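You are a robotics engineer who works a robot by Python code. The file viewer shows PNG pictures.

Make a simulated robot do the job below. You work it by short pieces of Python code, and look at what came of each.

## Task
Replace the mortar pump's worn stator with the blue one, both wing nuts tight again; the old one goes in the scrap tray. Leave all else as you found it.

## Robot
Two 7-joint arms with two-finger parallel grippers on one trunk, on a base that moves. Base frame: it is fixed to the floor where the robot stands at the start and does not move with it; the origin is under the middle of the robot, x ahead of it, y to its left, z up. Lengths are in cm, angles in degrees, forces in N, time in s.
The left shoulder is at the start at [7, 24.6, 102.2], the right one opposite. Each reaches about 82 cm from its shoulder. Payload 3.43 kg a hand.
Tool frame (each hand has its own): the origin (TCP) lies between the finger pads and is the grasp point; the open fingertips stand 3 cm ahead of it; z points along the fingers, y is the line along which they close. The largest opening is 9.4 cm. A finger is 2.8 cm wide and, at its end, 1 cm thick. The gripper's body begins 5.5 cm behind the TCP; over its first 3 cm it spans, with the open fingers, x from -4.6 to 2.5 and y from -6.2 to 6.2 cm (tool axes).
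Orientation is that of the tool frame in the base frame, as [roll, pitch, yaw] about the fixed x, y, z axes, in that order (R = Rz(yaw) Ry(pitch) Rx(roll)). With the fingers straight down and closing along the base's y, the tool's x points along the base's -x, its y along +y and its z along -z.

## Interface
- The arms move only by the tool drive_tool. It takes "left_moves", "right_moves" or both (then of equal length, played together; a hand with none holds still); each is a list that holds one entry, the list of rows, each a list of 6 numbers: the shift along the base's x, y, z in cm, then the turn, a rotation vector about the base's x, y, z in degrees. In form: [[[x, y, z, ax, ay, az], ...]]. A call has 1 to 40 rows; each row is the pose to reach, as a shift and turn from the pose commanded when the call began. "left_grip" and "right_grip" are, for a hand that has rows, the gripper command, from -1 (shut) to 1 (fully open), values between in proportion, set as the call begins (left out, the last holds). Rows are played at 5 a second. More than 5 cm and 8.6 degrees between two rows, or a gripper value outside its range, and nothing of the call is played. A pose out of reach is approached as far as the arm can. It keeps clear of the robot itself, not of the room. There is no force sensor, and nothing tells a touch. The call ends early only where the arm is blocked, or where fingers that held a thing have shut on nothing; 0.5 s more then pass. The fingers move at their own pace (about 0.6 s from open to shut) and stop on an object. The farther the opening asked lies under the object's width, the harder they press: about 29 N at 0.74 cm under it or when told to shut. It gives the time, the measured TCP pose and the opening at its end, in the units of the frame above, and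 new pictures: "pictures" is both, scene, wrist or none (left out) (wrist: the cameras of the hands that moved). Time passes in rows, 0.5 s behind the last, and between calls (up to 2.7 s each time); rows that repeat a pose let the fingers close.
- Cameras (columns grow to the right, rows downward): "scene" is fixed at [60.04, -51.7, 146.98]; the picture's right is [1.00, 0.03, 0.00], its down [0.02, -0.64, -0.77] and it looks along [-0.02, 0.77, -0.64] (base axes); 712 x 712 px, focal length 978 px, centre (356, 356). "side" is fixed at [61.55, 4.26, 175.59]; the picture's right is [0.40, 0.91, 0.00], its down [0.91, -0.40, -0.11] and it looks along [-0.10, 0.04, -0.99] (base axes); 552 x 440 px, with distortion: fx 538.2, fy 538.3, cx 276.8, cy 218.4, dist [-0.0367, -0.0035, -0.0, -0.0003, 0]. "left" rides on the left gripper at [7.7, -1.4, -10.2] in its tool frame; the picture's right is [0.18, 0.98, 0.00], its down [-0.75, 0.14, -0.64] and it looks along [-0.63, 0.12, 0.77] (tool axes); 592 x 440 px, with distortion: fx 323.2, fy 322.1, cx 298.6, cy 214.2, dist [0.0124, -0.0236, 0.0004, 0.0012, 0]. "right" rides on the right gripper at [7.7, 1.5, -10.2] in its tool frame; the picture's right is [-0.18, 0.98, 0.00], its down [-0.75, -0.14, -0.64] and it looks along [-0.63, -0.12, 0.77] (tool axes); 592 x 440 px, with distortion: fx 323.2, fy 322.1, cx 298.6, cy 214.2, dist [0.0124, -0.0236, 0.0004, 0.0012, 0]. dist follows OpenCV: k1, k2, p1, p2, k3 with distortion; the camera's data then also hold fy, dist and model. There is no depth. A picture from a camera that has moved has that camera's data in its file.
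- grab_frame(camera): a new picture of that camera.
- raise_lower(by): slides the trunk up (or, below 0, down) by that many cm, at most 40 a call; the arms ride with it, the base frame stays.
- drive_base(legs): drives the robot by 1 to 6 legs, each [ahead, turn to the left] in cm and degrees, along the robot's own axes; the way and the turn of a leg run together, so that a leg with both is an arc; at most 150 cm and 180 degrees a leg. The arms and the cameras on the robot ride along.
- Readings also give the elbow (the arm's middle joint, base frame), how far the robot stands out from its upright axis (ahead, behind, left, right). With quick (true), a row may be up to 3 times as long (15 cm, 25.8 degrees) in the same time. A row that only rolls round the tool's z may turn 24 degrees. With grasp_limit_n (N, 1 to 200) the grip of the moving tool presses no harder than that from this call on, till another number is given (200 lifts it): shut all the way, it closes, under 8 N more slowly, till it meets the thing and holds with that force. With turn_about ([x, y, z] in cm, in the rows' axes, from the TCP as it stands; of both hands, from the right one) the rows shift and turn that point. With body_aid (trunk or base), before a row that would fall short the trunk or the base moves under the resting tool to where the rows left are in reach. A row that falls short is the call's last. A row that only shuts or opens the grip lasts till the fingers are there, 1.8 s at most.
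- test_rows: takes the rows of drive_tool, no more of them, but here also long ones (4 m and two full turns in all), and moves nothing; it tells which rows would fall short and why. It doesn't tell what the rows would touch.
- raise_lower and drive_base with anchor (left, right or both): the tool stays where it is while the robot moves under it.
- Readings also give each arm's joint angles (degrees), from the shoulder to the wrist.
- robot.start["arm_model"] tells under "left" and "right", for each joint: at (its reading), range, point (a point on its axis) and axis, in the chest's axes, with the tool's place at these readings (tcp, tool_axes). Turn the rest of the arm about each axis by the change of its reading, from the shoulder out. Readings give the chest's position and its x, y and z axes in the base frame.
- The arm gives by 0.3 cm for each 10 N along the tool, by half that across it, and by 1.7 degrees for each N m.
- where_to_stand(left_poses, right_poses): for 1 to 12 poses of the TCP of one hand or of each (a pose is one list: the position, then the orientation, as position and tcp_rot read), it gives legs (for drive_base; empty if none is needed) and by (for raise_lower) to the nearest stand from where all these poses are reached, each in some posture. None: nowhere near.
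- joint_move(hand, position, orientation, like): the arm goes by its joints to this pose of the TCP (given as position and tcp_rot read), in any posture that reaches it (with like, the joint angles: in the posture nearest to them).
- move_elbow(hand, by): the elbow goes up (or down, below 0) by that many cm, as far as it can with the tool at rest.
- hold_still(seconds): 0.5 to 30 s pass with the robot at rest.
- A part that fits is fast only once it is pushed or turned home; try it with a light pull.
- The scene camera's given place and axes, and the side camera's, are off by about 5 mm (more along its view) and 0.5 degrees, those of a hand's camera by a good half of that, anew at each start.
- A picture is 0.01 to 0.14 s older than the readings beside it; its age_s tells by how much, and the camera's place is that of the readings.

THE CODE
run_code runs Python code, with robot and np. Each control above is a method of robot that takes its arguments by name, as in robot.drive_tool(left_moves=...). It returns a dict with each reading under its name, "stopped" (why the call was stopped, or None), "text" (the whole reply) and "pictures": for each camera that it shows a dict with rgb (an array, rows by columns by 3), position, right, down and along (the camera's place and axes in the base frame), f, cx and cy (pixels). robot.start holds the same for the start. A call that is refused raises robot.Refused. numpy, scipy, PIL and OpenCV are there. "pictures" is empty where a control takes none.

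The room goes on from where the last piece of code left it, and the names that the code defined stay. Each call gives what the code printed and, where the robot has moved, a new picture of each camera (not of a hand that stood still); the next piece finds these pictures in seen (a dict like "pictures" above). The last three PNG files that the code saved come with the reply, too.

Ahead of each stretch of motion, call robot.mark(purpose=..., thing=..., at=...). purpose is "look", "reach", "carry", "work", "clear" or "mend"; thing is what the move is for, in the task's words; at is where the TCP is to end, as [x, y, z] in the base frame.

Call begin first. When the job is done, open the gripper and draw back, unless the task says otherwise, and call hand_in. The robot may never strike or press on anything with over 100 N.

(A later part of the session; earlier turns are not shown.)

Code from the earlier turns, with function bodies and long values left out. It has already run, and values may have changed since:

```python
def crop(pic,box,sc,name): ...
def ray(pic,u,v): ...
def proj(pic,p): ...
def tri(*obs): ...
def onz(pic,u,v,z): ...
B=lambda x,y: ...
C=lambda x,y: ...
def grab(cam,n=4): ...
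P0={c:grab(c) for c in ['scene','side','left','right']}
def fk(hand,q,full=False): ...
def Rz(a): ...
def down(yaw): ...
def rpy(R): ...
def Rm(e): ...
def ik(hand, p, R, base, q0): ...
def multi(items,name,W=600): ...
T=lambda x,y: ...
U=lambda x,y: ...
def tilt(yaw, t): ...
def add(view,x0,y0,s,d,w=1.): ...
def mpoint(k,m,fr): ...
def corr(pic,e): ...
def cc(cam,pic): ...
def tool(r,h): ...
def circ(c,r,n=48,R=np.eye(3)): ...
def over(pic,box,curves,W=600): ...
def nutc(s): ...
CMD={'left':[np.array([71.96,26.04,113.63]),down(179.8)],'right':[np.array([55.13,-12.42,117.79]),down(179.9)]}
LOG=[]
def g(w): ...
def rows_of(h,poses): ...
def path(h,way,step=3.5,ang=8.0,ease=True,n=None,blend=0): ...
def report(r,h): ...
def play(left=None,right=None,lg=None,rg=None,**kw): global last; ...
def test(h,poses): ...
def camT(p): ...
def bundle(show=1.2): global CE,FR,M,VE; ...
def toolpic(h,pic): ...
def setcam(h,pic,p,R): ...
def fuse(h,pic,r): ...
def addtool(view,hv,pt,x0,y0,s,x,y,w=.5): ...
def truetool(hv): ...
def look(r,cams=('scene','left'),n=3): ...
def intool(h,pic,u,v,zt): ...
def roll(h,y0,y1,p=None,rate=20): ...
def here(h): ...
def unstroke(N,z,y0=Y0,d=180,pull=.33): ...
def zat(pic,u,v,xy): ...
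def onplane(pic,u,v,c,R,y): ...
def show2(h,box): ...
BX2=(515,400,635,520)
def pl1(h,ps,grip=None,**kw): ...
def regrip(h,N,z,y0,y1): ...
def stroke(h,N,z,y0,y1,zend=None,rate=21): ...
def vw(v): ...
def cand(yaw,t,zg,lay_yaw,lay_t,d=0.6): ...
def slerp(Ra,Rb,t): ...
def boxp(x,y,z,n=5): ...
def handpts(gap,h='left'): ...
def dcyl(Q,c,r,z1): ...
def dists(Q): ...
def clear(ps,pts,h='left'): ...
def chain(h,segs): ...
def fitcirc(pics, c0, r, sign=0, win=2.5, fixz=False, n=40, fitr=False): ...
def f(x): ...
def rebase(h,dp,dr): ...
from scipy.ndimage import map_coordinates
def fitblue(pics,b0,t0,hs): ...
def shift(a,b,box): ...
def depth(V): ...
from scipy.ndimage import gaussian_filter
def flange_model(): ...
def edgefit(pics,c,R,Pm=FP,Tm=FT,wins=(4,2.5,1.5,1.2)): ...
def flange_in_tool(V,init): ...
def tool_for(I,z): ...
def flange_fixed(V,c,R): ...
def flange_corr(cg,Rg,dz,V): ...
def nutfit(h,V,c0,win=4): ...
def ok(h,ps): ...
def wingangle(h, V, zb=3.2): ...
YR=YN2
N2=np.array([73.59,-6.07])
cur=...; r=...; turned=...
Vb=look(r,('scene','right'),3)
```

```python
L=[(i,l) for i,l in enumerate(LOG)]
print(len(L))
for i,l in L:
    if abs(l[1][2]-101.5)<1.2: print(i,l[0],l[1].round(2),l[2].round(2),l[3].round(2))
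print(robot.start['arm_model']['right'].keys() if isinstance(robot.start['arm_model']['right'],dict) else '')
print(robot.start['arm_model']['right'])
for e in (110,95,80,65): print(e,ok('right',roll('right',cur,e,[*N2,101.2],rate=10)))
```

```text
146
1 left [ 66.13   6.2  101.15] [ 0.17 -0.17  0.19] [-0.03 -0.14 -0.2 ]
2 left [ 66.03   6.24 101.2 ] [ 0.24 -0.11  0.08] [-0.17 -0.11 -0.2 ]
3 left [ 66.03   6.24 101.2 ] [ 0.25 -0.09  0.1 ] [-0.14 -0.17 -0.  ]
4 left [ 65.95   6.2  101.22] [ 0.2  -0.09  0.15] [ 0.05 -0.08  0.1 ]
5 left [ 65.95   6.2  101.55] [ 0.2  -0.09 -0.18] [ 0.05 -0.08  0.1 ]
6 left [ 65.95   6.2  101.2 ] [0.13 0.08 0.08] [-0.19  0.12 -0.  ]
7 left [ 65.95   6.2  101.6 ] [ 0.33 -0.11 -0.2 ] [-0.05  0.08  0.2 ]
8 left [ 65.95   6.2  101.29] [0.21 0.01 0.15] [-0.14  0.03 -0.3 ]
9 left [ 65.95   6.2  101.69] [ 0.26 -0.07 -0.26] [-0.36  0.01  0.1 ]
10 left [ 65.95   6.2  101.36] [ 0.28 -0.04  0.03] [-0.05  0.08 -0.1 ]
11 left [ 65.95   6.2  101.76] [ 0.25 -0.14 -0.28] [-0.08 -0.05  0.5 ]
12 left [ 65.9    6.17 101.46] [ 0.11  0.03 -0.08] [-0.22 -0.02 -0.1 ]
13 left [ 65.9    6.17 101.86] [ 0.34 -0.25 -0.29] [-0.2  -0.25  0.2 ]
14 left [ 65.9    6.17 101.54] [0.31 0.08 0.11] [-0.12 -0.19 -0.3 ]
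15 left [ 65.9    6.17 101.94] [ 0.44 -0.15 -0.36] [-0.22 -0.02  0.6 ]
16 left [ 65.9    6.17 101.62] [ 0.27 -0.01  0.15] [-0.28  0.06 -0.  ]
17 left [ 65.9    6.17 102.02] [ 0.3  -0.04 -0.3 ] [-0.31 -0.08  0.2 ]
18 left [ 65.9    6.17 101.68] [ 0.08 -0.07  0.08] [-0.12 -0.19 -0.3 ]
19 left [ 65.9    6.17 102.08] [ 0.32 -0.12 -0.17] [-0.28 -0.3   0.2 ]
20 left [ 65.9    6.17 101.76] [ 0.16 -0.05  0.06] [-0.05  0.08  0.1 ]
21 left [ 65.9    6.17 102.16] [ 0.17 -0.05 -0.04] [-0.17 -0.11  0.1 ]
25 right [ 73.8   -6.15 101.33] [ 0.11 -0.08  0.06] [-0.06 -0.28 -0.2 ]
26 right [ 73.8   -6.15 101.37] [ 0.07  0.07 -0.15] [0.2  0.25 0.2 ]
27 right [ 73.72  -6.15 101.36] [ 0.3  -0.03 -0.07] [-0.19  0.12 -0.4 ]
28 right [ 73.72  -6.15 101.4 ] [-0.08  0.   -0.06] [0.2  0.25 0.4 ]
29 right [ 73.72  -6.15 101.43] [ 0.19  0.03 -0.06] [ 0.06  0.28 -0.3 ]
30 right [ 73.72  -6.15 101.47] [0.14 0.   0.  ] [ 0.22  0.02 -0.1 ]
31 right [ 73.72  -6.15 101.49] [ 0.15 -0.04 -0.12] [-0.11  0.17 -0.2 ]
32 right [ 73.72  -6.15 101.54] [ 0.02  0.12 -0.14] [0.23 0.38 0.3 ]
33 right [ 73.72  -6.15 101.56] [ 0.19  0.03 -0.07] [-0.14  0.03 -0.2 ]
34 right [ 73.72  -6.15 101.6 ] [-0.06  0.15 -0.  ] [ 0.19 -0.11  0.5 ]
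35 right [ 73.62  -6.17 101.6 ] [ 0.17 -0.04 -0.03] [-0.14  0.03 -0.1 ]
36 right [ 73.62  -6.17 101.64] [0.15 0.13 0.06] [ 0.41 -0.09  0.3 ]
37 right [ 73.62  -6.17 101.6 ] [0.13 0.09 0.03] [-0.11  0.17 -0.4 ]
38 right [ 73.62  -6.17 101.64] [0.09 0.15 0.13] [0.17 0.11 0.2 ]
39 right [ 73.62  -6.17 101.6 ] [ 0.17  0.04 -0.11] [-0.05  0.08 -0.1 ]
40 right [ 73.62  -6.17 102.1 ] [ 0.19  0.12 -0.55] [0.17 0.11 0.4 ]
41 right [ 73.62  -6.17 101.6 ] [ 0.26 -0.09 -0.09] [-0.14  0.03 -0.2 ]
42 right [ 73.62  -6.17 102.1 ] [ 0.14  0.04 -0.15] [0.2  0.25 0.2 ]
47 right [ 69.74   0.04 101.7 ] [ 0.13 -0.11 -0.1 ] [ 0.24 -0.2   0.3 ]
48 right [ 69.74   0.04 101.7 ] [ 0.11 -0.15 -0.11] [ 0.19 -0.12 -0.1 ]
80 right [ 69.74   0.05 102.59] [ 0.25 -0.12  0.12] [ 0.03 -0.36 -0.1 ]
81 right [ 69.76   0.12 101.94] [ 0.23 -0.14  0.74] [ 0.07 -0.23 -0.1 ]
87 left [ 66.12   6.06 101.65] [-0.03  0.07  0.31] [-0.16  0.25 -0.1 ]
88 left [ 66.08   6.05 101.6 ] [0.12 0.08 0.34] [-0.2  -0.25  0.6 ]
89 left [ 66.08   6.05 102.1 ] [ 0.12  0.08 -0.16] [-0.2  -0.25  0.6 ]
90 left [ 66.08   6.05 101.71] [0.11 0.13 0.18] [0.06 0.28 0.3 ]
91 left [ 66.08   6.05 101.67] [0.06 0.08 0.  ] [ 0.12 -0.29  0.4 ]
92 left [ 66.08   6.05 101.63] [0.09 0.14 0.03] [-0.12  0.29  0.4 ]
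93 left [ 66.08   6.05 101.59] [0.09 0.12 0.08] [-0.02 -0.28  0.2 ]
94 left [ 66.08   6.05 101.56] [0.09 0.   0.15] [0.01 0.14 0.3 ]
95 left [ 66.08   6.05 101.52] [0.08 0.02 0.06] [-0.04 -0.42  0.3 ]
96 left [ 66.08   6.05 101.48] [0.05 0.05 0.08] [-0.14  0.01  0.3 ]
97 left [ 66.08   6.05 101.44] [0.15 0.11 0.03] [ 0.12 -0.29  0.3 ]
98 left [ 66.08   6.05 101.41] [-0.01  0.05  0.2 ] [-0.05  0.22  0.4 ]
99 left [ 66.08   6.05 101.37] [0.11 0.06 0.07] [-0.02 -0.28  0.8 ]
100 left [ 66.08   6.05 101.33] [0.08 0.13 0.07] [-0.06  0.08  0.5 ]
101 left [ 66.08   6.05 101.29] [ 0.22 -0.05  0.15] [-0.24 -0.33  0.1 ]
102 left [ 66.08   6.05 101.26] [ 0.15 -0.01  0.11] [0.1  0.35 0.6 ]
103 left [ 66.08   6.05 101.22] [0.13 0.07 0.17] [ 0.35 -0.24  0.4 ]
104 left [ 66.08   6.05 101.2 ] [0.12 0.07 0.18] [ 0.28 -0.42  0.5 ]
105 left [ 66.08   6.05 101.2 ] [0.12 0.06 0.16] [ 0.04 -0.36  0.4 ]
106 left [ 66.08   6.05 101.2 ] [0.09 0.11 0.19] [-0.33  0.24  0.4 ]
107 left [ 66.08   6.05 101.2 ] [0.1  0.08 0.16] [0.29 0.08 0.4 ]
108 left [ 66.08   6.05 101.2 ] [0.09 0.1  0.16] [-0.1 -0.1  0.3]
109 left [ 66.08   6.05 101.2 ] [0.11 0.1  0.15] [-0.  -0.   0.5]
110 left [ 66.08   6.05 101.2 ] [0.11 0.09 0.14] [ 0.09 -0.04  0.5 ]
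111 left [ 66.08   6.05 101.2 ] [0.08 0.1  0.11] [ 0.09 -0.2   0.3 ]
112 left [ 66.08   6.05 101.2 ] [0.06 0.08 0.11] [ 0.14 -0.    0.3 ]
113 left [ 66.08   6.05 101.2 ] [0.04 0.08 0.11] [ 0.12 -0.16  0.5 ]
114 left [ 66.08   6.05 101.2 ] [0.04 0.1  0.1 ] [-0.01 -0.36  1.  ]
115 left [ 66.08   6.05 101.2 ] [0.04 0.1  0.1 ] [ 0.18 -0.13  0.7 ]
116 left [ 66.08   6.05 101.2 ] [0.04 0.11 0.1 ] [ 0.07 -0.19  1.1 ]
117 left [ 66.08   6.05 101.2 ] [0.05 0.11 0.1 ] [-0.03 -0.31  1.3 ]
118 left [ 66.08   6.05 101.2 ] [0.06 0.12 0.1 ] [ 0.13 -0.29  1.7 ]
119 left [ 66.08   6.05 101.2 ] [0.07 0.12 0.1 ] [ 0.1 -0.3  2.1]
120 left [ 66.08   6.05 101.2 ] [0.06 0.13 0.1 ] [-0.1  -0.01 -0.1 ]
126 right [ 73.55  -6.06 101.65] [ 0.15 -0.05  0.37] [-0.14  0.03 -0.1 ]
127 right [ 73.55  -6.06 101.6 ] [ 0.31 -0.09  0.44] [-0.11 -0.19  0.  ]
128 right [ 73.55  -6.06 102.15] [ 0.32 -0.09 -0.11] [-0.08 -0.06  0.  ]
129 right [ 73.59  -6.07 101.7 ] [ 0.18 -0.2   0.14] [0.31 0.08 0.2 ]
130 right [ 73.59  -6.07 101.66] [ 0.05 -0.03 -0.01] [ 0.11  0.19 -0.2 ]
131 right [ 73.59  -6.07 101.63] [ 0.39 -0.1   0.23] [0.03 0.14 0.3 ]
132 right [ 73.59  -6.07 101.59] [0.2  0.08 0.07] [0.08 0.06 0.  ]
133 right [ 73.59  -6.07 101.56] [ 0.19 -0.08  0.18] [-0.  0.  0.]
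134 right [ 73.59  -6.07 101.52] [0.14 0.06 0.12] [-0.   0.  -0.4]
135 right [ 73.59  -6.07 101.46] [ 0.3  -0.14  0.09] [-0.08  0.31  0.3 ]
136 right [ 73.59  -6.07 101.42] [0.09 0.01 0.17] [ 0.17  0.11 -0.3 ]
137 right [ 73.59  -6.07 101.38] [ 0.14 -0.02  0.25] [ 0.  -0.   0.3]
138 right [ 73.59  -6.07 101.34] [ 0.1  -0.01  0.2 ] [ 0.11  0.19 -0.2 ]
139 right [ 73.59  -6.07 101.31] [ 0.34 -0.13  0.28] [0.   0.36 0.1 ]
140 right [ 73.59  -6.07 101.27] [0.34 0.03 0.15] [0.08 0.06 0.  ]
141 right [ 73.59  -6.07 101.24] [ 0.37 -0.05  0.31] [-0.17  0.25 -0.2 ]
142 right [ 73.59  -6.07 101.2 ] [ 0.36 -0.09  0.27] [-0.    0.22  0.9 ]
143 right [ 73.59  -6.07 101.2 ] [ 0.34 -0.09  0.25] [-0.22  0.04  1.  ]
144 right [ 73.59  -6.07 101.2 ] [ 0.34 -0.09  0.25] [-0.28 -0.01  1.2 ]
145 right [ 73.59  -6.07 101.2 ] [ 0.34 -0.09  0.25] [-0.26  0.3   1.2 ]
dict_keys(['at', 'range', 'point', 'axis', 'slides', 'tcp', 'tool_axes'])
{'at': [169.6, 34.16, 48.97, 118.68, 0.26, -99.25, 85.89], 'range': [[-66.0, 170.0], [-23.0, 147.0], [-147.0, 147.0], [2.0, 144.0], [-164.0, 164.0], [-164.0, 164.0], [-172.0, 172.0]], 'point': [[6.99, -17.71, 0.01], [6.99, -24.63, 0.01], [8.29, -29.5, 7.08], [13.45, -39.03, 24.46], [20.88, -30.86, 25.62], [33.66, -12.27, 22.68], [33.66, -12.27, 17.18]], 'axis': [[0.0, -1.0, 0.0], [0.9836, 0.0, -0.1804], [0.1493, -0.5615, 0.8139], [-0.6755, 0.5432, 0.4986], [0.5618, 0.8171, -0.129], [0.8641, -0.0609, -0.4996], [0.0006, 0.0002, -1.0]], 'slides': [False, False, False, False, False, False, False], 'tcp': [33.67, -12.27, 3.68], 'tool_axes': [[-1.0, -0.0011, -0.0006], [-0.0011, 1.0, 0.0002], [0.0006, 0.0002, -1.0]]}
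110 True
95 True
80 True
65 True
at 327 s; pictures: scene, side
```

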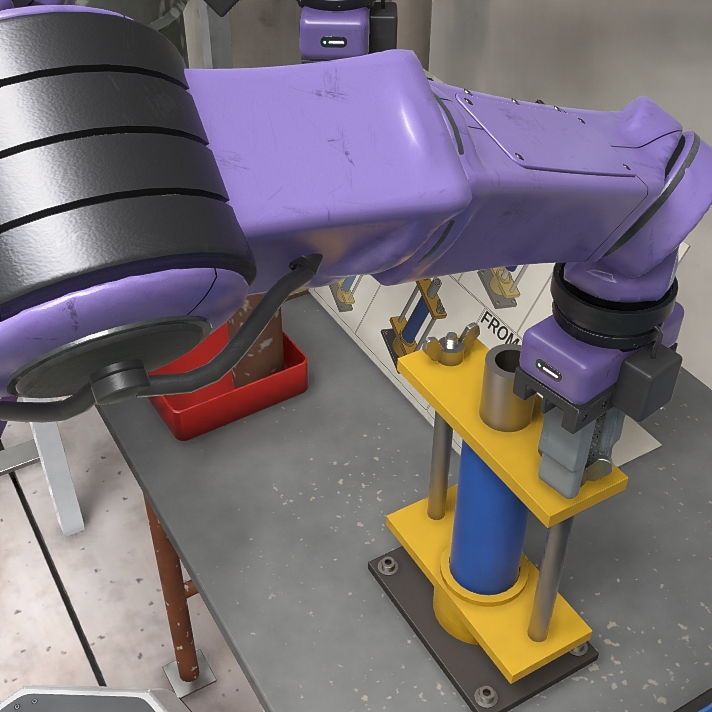

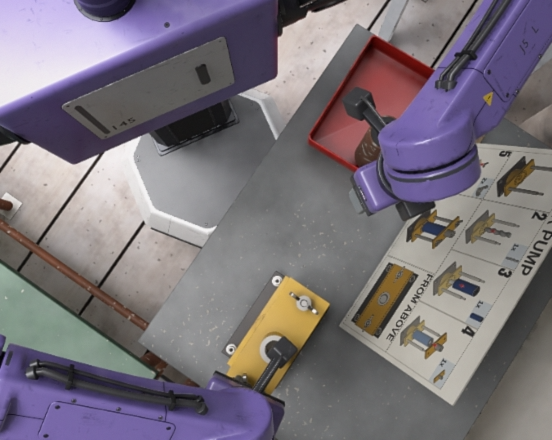

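```python
for d in (10,8,6,6):
    r=pl1('right',roll('right',cur,cur-d,[*N2,101.2]));cur-=d;turned+=d
    V=look(r,('right',),2);wa=wingangle('right',V);lag=rpy(V['right']['tool'][1])[2]-cur
    print('turned',turned,'wing',wa,'lag',LOG[-1][3][2],lag)
    if lag>1.6 or wa>30: break
Va=Vb;Vb=look(r,('scene','right'),3);show2('right',BX2)
```

```text
right t 327.6 cmd [ 73.59  -6.07 101.2 ] err [ 0.33 -0.1   0.25] [-0.24  0.21  1.3 ] yaw 121.8 gap 1.88 q [133.6, 8.8, 42.1, 87.1, -17.2, -76.4, 126.0] chest z 114.36
right fused [ 73.84  -6.09 101.4 ] [-179.69    0.07  121.71]
turned 1443 wing 26.0 lag 1.2997349005348813 1.2073269125597648
right t 328.3 cmd [ 73.59  -6.07 101.2 ] err [ 0.32 -0.09  0.24] [-0.34  0.29  1.4 ] yaw 113.9 gap 1.91 q [134.9, 7.4, 40.1, 87.1, -15.0, -75.1, 131.8] chest z 114.36
right fused [ 73.86  -6.1  101.35] [-179.69    0.21  113.89]
turned 1451 wing -31.5 lag 1.3992947604340409 1.393004033531426
right t 329.0 cmd [ 73.59  -6.07 101.2 ] err [ 0.32 -0.09  0.24] [-0.28  0.23  1.8 ] yaw 108.3 gap 1.94 q [135.2, 6.9, 39.6, 87.1, -14.3, -74.8, 137.0] chest z 114.37
right fused [ 73.87  -6.11 101.4 ] [-179.68    0.13  108.29]
turned 1457 wing -31.5 lag 1.7994704610022398 1.7854542023427058
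right fused [ 73.87  -6.11 101.4 ] [-179.68    0.13  108.29]
at 329 s; pictures: scene, right, side, a.png
```

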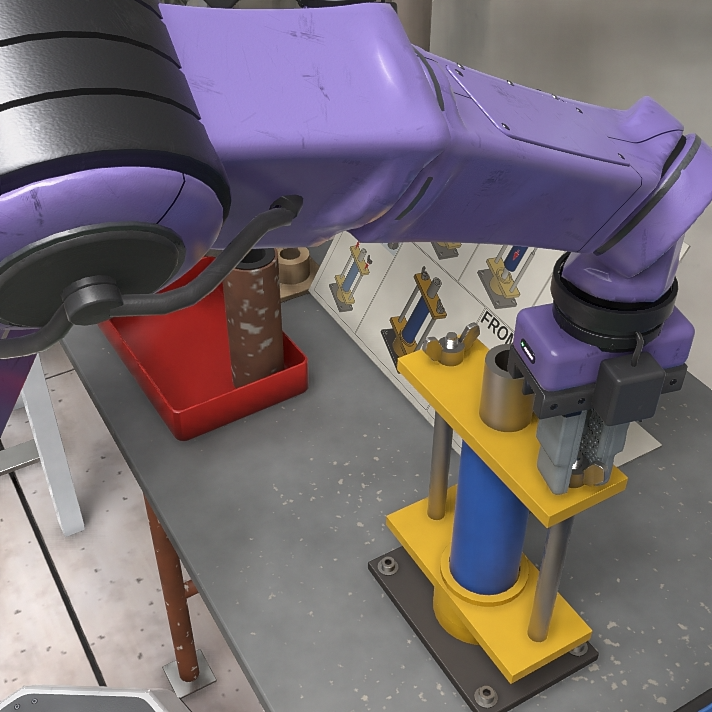

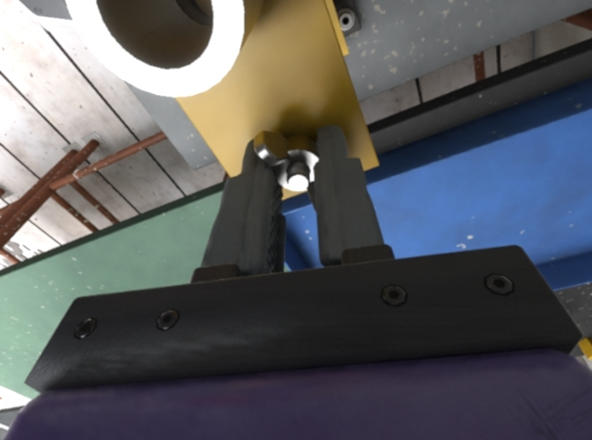

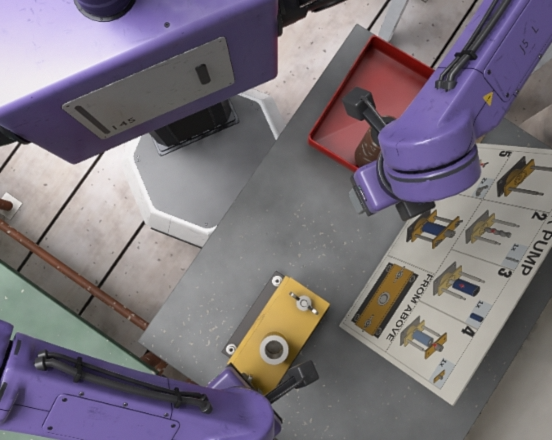

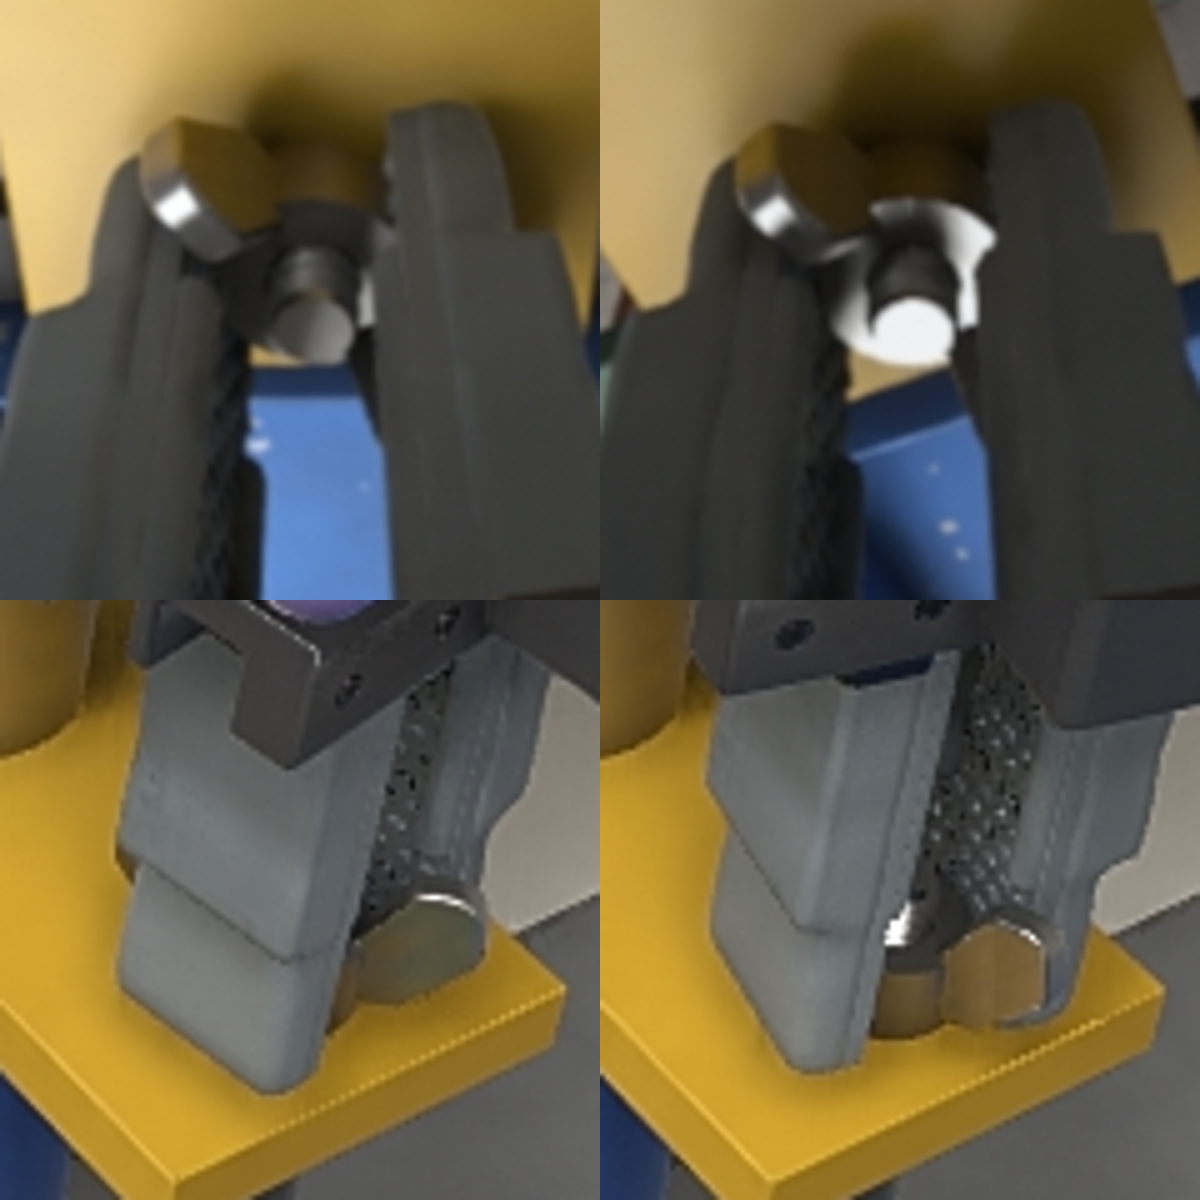

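```python
Vs=look(r,('scene','side'),6)
multi([(P0['side'],(200,270,340,410)),(Vs['side'],(200,270,340,410)),(P0['scene'],(410,300,630,520)),(Vs['scene'],(410,300,630,520))],'a.png')
multi([(P0['scene'],(540,430,615,505)),(Vs['scene'],(540,430,615,505)),(P0['scene'],(412,305,487,380)),(Vs['scene'],(412,305,487,380))],'b.png')
```

```text
at 329 s; pictures: a.png, b.png
```

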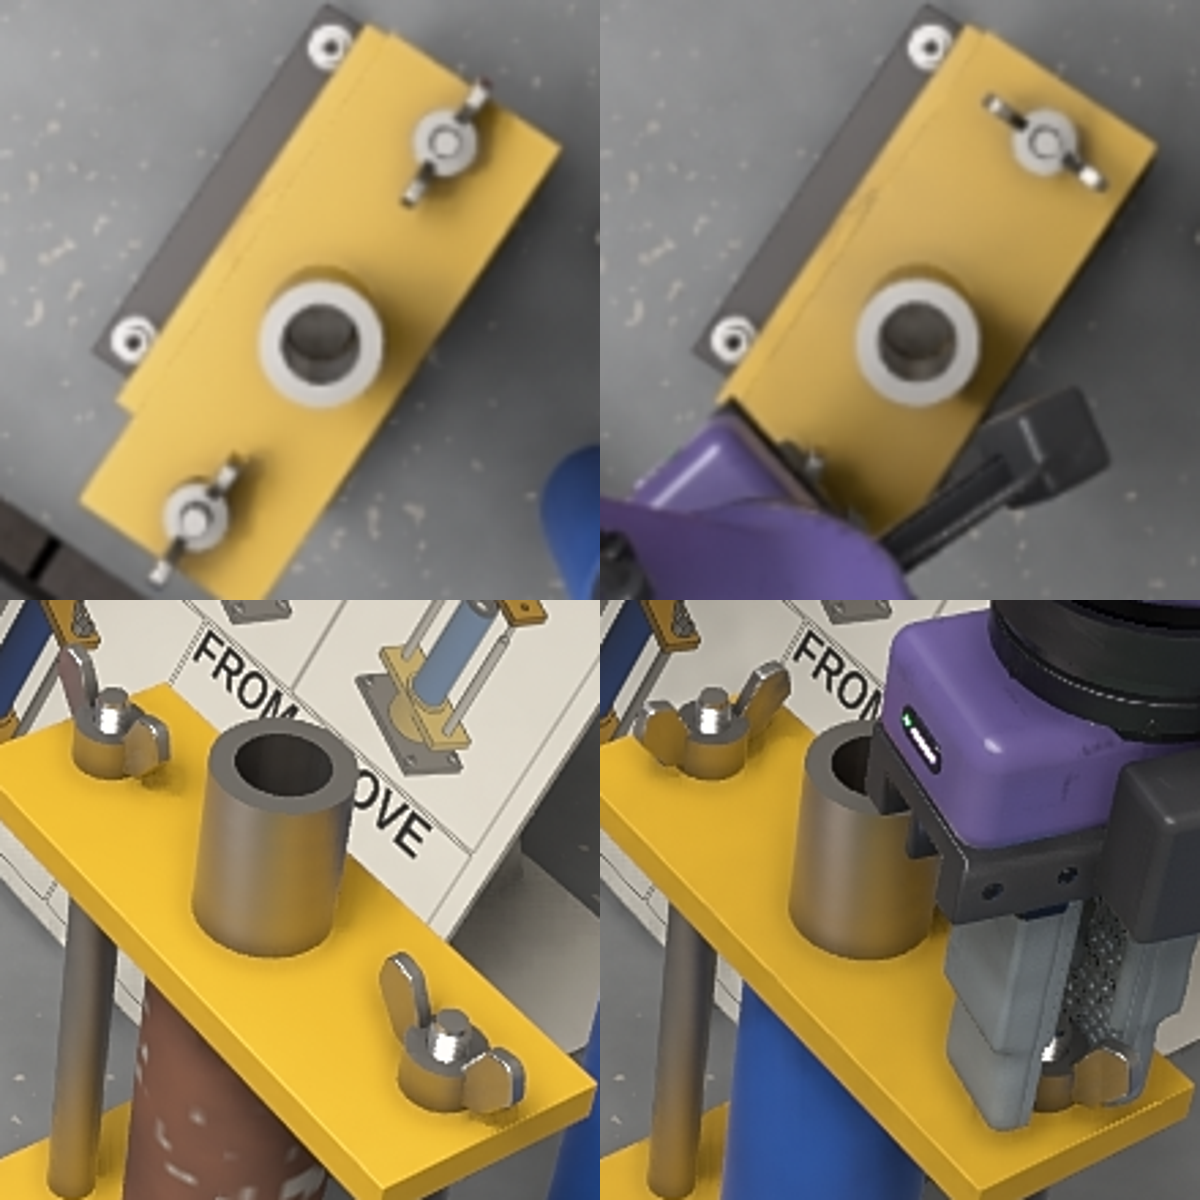

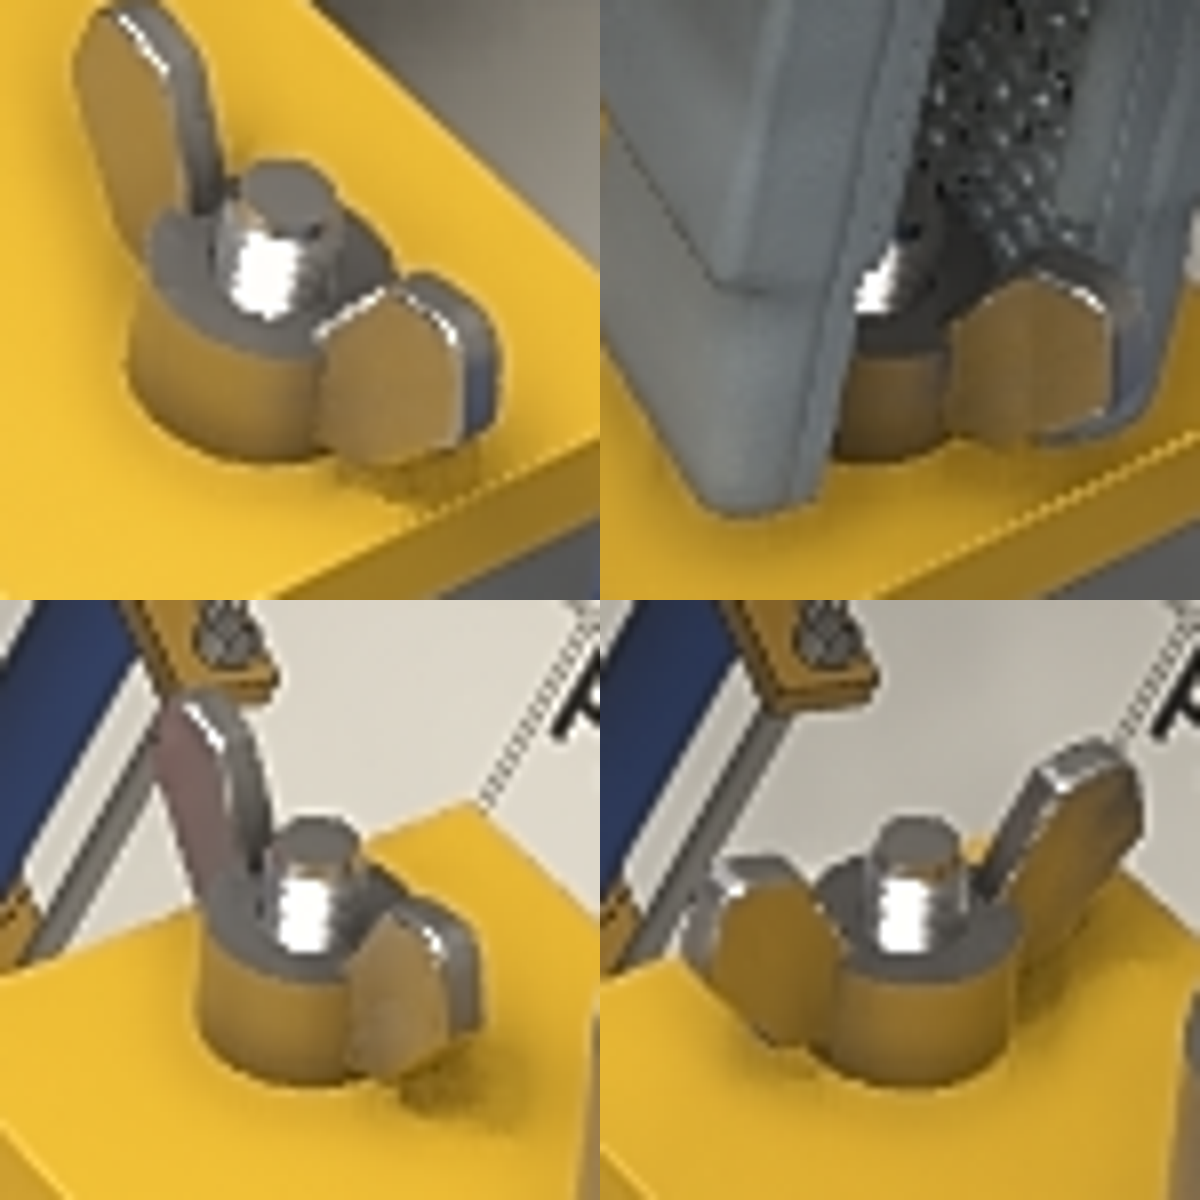

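```python
def edge(pic,xs,y0,y1,fn):
    im=fn(pic['rgb'].astype(float));out=[]
    for x in xs:
        c=im[y0:y1+1,x];a=c[:2].mean();b=c[-2:].mean()
        out.append(y0-.5+np.sum((c-b)/(a-b)))
    return np.array(out)
rb=lambda im: im[...,0]-im[...,2]
lum=lambda im: im@[.3,.59,.11]
np.set_printoptions(linewidth=200,suppress=True)
for name,xs,y0,y1,fn in [('L hub top',range(447,455),349,356,rb),('L hub top lum',range(447,455),350,355,lum),('L hub foot',range(446,455),362,369,lum),('L stud top',range(449,455),328,335,lum),
                         ('R hub top',range(573,579),471,478,rb),('R hub top lum',range(573,579),471,477,lum),('R hub foot',range(571,579),484,491,lum)]:
    a=edge(P0['scene'],xs,y0,y1,fn);b=edge(Vs['scene'],xs,y0,y1,fn);print(name,a.round(2),b.round(2),'d',(b-a).mean().round(2))
print(shift(P0['scene'],Vs['scene'],(365,545,410,590)),shift(P0['scene'],Vs['scene'],(470,670,505,708)))
print('flange L',shift(P0['scene'],Vs['scene'],(392,350,420,385)),'flange R',shift(P0['scene'],Vs['scene'],(535,500,580,532)))
```

```text
L hub top [352.14 352.29 352.43 352.56 352.62 352.6  352.49 352.35] [352.32 352.47 352.57 352.63 352.62 352.64 352.63 352.6 ] d 0.13
L hub top lum [352.14 351.99 352.25 352.47 352.45 352.52 352.4  354.72] [352.02 352.29 352.48 352.54 352.58 352.59 352.59 352.61] d -0.15
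L hub foot [365.48 365.41 365.69 365.9  365.84 365.84 365.87 365.65 365.7 ] [365.72 365.91 365.91 366.19 366.13 366.12 366.13 366.18 365.65] d 0.28
L stud top [331.53 331.6  331.59 331.58 331.92 331.8 ] [331.47 331.59 331.58 331.52 331.85 331.74] d -0.05
R hub top [474.29 474.37 474.43 474.45 474.43 474.42] [474.16 474.19 474.24 474.21 474.15 474.12] d -0.22
R hub top lum [473.95 474.29 474.04 473.94 474.29 473.96] [474.51 474.33 474.32 474.22 474.23 474.26] d 0.23
R hub foot [488.04 488.24 488.3  488.01 487.95 487.98 487.77 487.62] [487.95 487.94 487.95 487.92 488.01 487.75 487.8  487.32] d -0.16
(array([-0.01,  0.01]), 0.993) (array([ 0.01, -0.02]), 0.991)
flange L (array([-0.27,  0.36]), 0.901) flange R (array([-0.95,  0.82]), 0.991)
at 329 s; pictures: none, as the robot has not moved
```

```python
def wingangle2(h,V,lo=15,hi=50,zb=3.2):
    pic=cc(h,V[h]);p,R=V[h]['tool'];im=gaussian_filter(pic['rgb'].astype(float),(.5,.5,0));best=[]
    prof=[(1.0,1.85),(1.2,2.25),(1.4,2.6),(1.6,2.72),(1.85,2.8),(2.1,2.7)]
    for a in np.arange(lo,hi+.1,.25):
        pts=np.array([[s*x,sy*(.19+d),zb-z] for s in(1,) for x,z in prof for sy in(1,-1) for d in(-.05,.05)])@Rz(-a).T
        uv=proj(pic,p+pts@R.T);I=np.stack([map_coordinates(im[...,k],[uv[:,1],uv[:,0]],order=1) for k in range(3)],-1).reshape(-1,2,2,3)
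        d=np.linalg.norm(I[:,:,0]-I[:,:,1],axis=2);best.append((np.sqrt(d[:,0]*d[:,1]).sum(),a))
    return max(best)[1]
print('before',wingangle2('right',Va),wingangle2('right',Vb))
Va=Vb
for d in (7,7):
    r=pl1('right',roll('right',cur,cur-d,[*N2,101.2]));cur-=d;turned+=d
    V=look(r,('right',),3);wa=wingangle2('right',V);y=rpy(V['right']['tool'][1])[2];lag=y-cur
    print('turned',turned,'wing',wa,'lag',lag,'nut dir',y+wa)
    if lag>2.4 or wa>32: break
Vb=look(r,('scene','right'),3);show2('right',BX2)
```

```text
before 25.25 27.75
right t 329.8 cmd [ 73.59  -6.07 101.2 ] err [ 0.31 -0.09  0.24] [-0.23  0.16  1.6 ] yaw 101.1 gap 1.95 q [136.4, 5.6, 37.8, 87.2, -12.2, -73.6, 142.2] chest z 114.38
right fused [ 73.81  -6.15 101.39] [-179.76    0.18  101.1 ]
turned 1464 wing 28.0 lag 1.6035516603496518 nut dir 129.10355166034964
right t 330.6 cmd [ 73.59  -6.07 101.2 ] err [ 0.31 -0.09  0.24] [-0.11  0.09  2.  ] yaw 94.5 gap 1.97 q [137.4, 4.3, 36.1, 87.2, -10.1, -72.7, 147.0] chest z 114.37
right fused [ 73.83  -6.12 101.41] [-179.85    0.12   94.52]
turned 1471 wing 28.25 lag 2.023428085756777 nut dir 122.77342808575678
right fused [ 73.83  -6.12 101.41] [-179.85    0.12   94.52]
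at 331 s; pictures: scene, right, side, a.png
```

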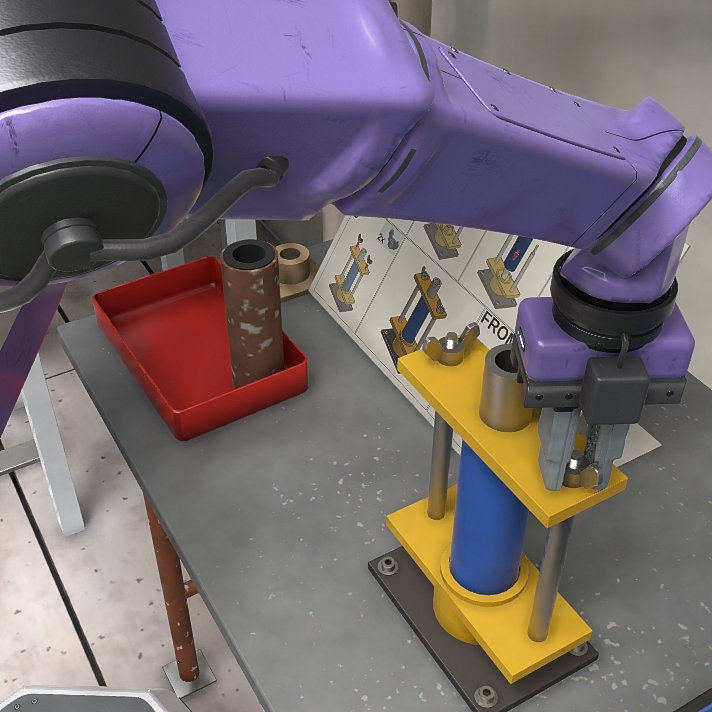

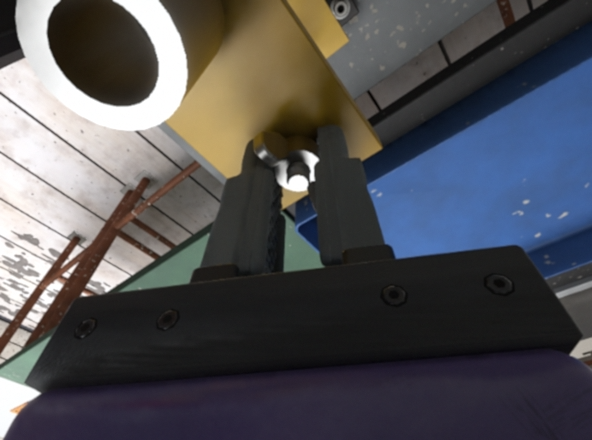

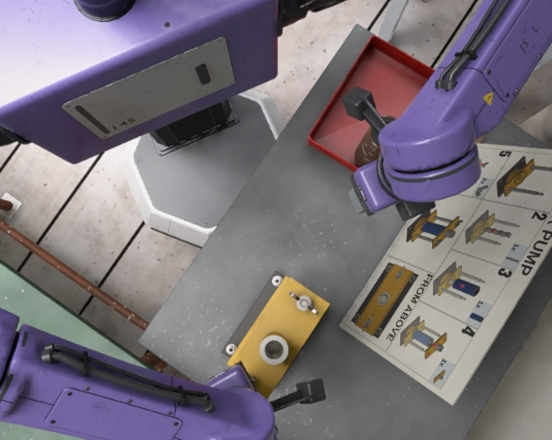

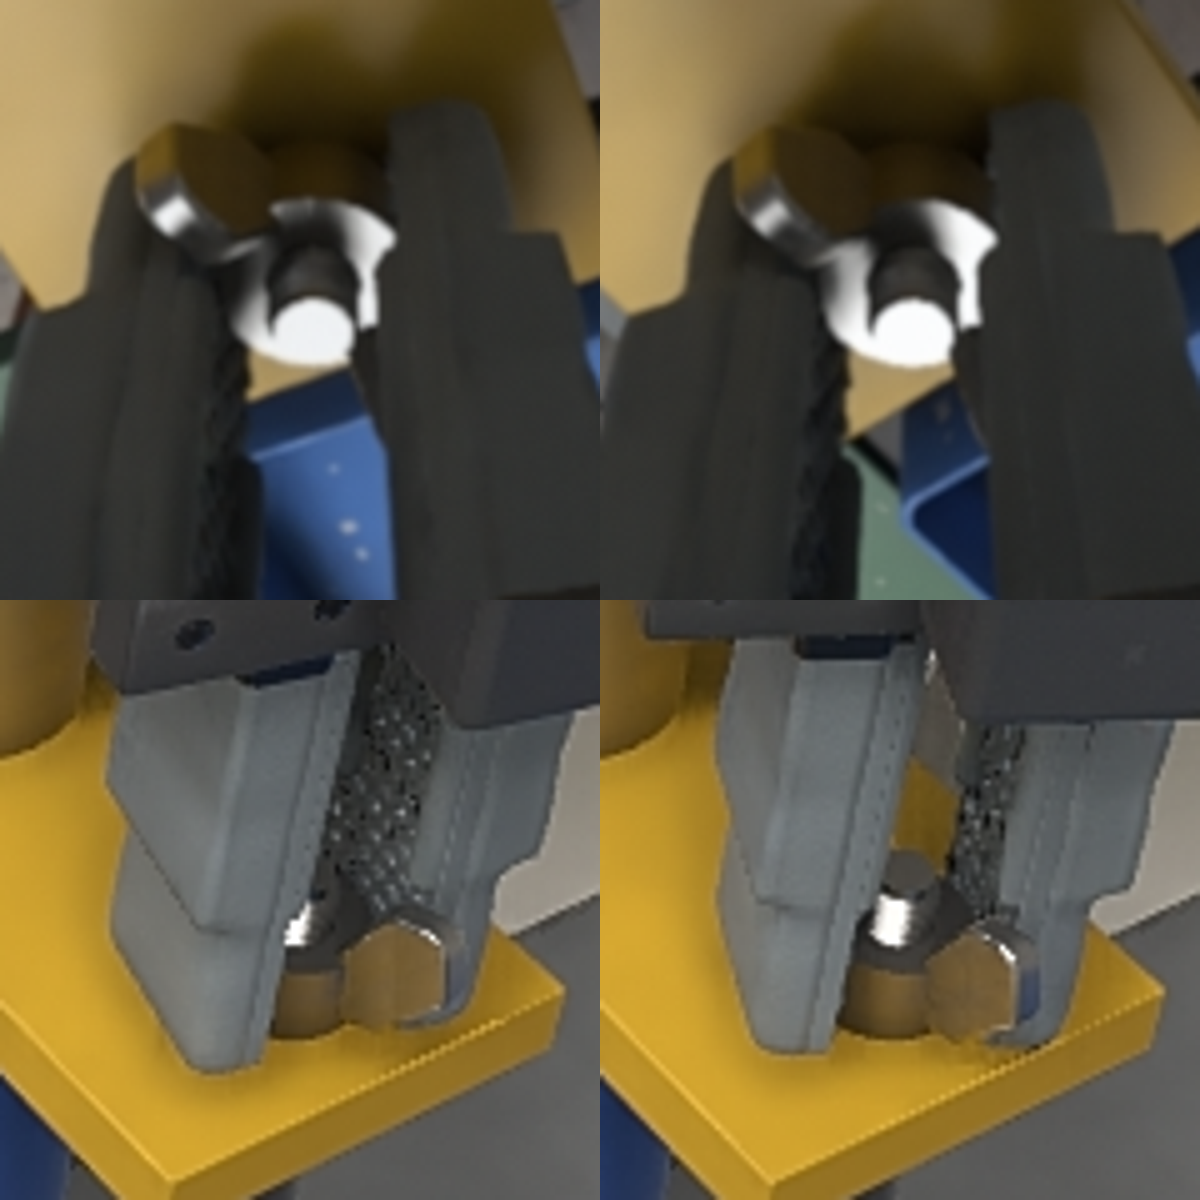

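```python
Vs=look(r,('scene',),8)
multi([(P0['scene'],(550,440,610,500)),(Vs['scene'],(550,440,610,500))],'b.png')
for name,xs,y0,y1,fn in [('R hub top',range(566,579),470,478,rb),('R hub foot',range(567,579),483,491,lum),('R stud top',range(574,579),446,453,rb)]:
    a=edge(P0['scene'],xs,y0,y1,fn);b=edge(Vs['scene'],xs,y0,y1,fn);print(name,(b-a).round(2),'d',(b-a).mean().round(2))
print('wing',shift(P0['scene'],Vs['scene'],(582,462,602,487)),'stud',shift(P0['scene'],Vs['scene'],(567,450,582,470)))
print('flange L',shift(P0['scene'],Vs['scene'],(392,350,420,385)),'flange R',shift(P0['scene'],Vs['scene'],(535,500,580,532)))
```

```text
R hub top [ 0.29  0.16  0.09  0.09 -0.07 -0.2  -0.18 -0.23 -0.17 -0.11 -0.17 -0.26 -0.1 ] d -0.07
R hub foot [-0.62  0.03 -0.06 -0.01 -0.32 -0.24 -0.28  0.12  0.24 -0.11  0.23 -0.1 ] d -0.09
R stud top [ 0.36  0.04 -0.06 -0.09 -0.11] d 0.03
wing (array([1.06, 0.35]), 0.482) stud (array([ 0.34, -0.05]), 0.882)
flange L (array([-0.27,  0.32]), 0.908) flange R (array([-1.08,  0.92]), 0.991)
at 331 s; pictures: b.png
```

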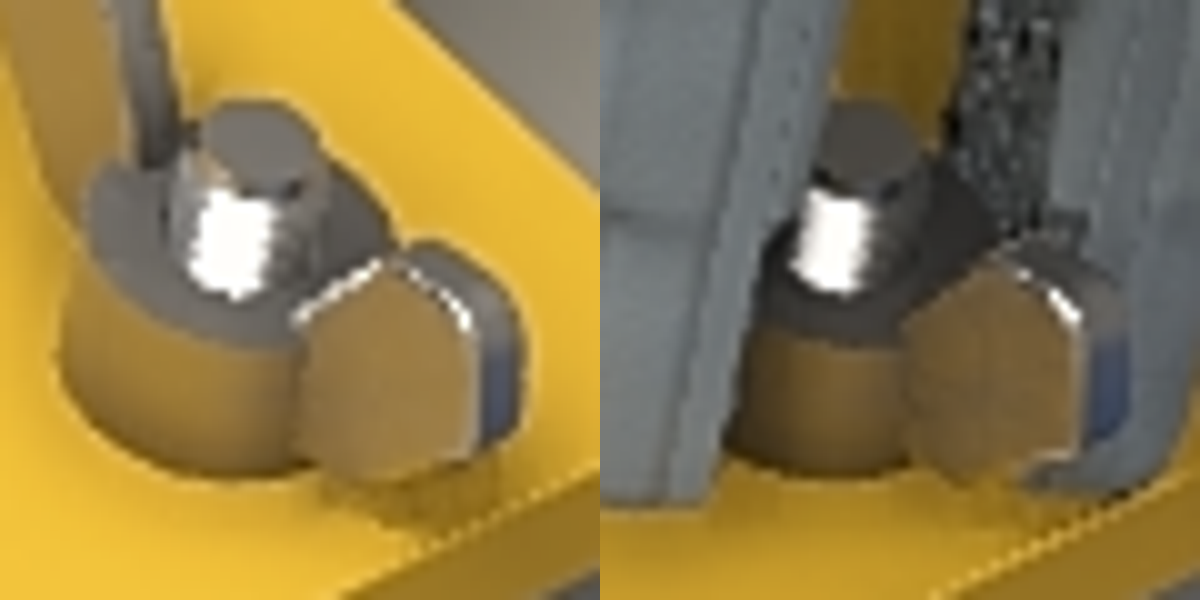

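```python
Va=Vb
d=6
r=pl1('right',roll('right',cur,cur-d,[*N2,101.2]));cur-=d;turned+=d
Vb=look(r,('scene','right'),4);wa=wingangle2('right',Vb);y=rpy(Vb['right']['tool'][1])[2]
print('turned',turned,'wing',wa,'lag',y-cur,'nut dir',y+wa)
show2('right',BX2)
```

```text
right t 331.4 cmd [ 73.59  -6.07 101.2 ] err [ 0.31 -0.09  0.24] [0.01 0.2  2.2 ] yaw 88.7 gap 1.98 q [137.7, 3.7, 35.5, 87.0, -9.2, -72.4, 152.1] chest z 114.35
right fused [ 73.85  -6.07 101.32] [-179.74    0.02   88.66]
turned 1477 wing 28.5 lag 2.1600184709355545 nut dir 117.16001847093555
at 331 s; pictures: scene, right, side, a.png
```

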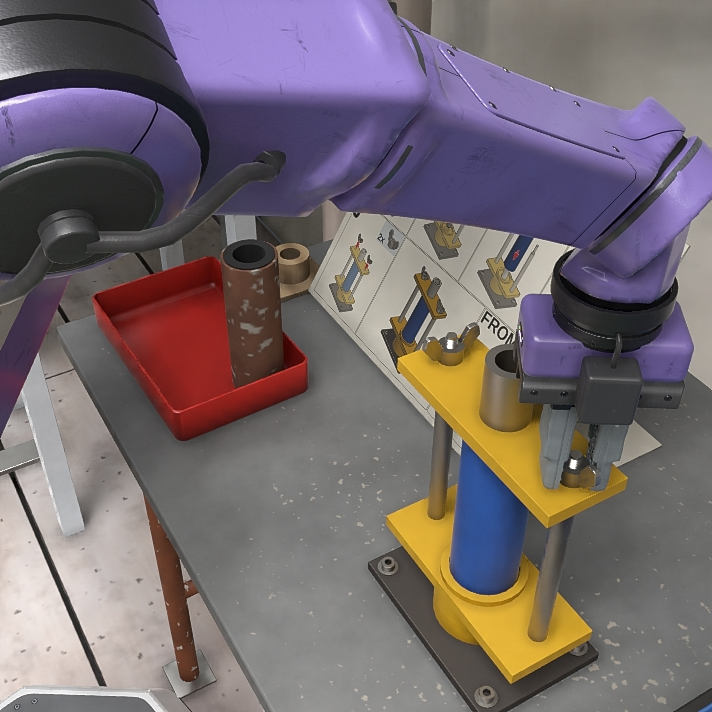

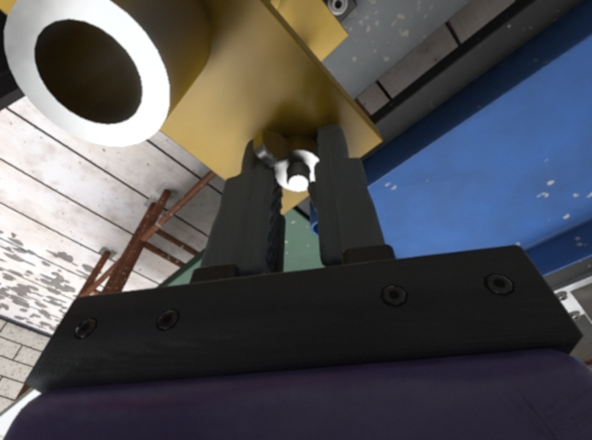

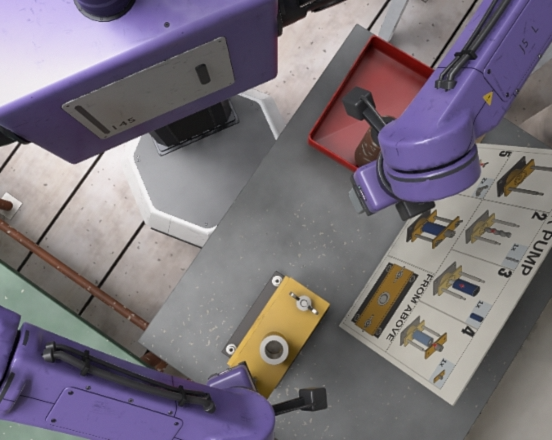

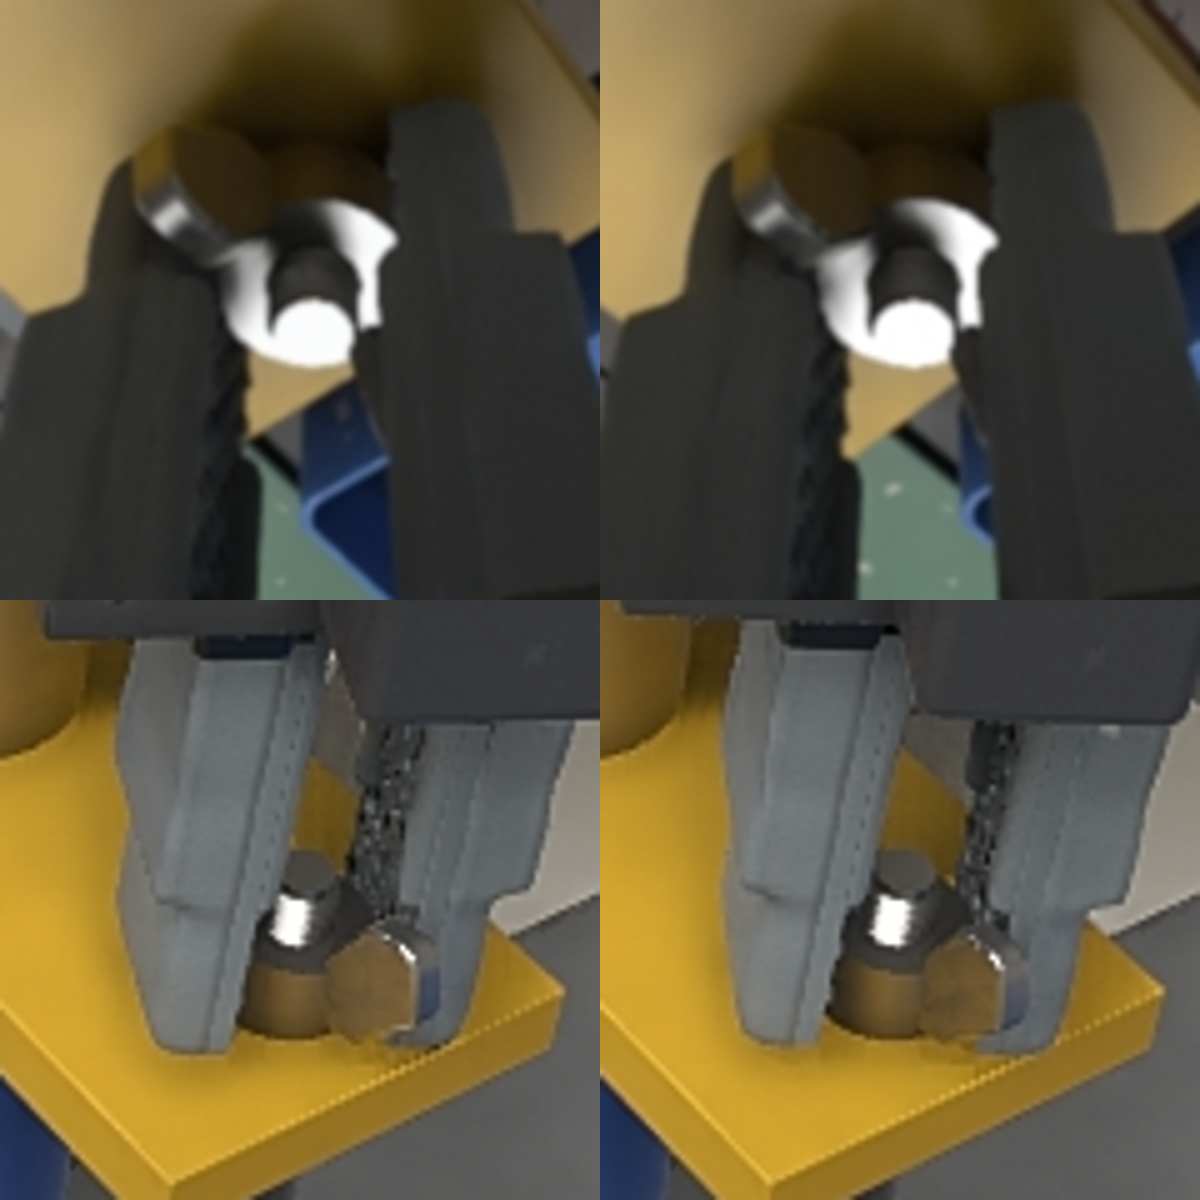

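```python
END=np.array([60,-19,111.])
robot.mark(purpose='clear',thing='right wing nut',at=END.tolist())
p0=CMD['right'][0].copy();save=[CMD['right'][0].copy(),CMD['right'][1].copy()]
pre=[(p0,down(cur+2.5)),(p0,down(cur+4)),(p0+[0,0,.1],down(cur+4))]
CMD['right']=[pre[-1][0],pre[-1][1]]
ps=pre+path('right',[([*N2,107.5],down(cur+4)),(END,down(cur+24))],step=3.0,blend=.7)
CMD['right']=save
print([p.round(1).tolist() for p,R in ps]); good=ok('right',ps);print(good)
if good:
    r=pl1('right',ps,g(6.1))
    Vs=look(r,('scene','side'),6)
    multi([(P0['side'],(200,270,340,410)),(Vs['side'],(200,270,340,410)),(P0['scene'],(410,300,630,520)),(Vs['scene'],(410,300,630,520))],'a.png')
```

```text
[[73.6, -6.1, 101.2], [73.6, -6.1, 101.2], [73.6, -6.1, 101.3], [73.6, -6.1, 102.7], [73.6, -6.1, 105.5], [72.8, -6.8, 107.4], [71.0, -8.5, 108.2], [69.0, -10.4, 108.7], [67.0, -12.3, 109.2], [65.0, -14.2, 109.7], [63.0, -16.1, 110.2], [61.0, -18.0, 110.7], [60.0, -19.0, 111.0]]
True
right t 334.5 cmd [ 60. -19. 111.] err [0.39 0.07 0.28] [-0.19 -0.07  0.1 ] yaw 110.6 gap 6.13 q [165.9, 39.8, 35.7, 121.2, -15.1, -90.4, 143.4] chest z 114.31
at 334 s; pictures: scene, right, side, a.png
```

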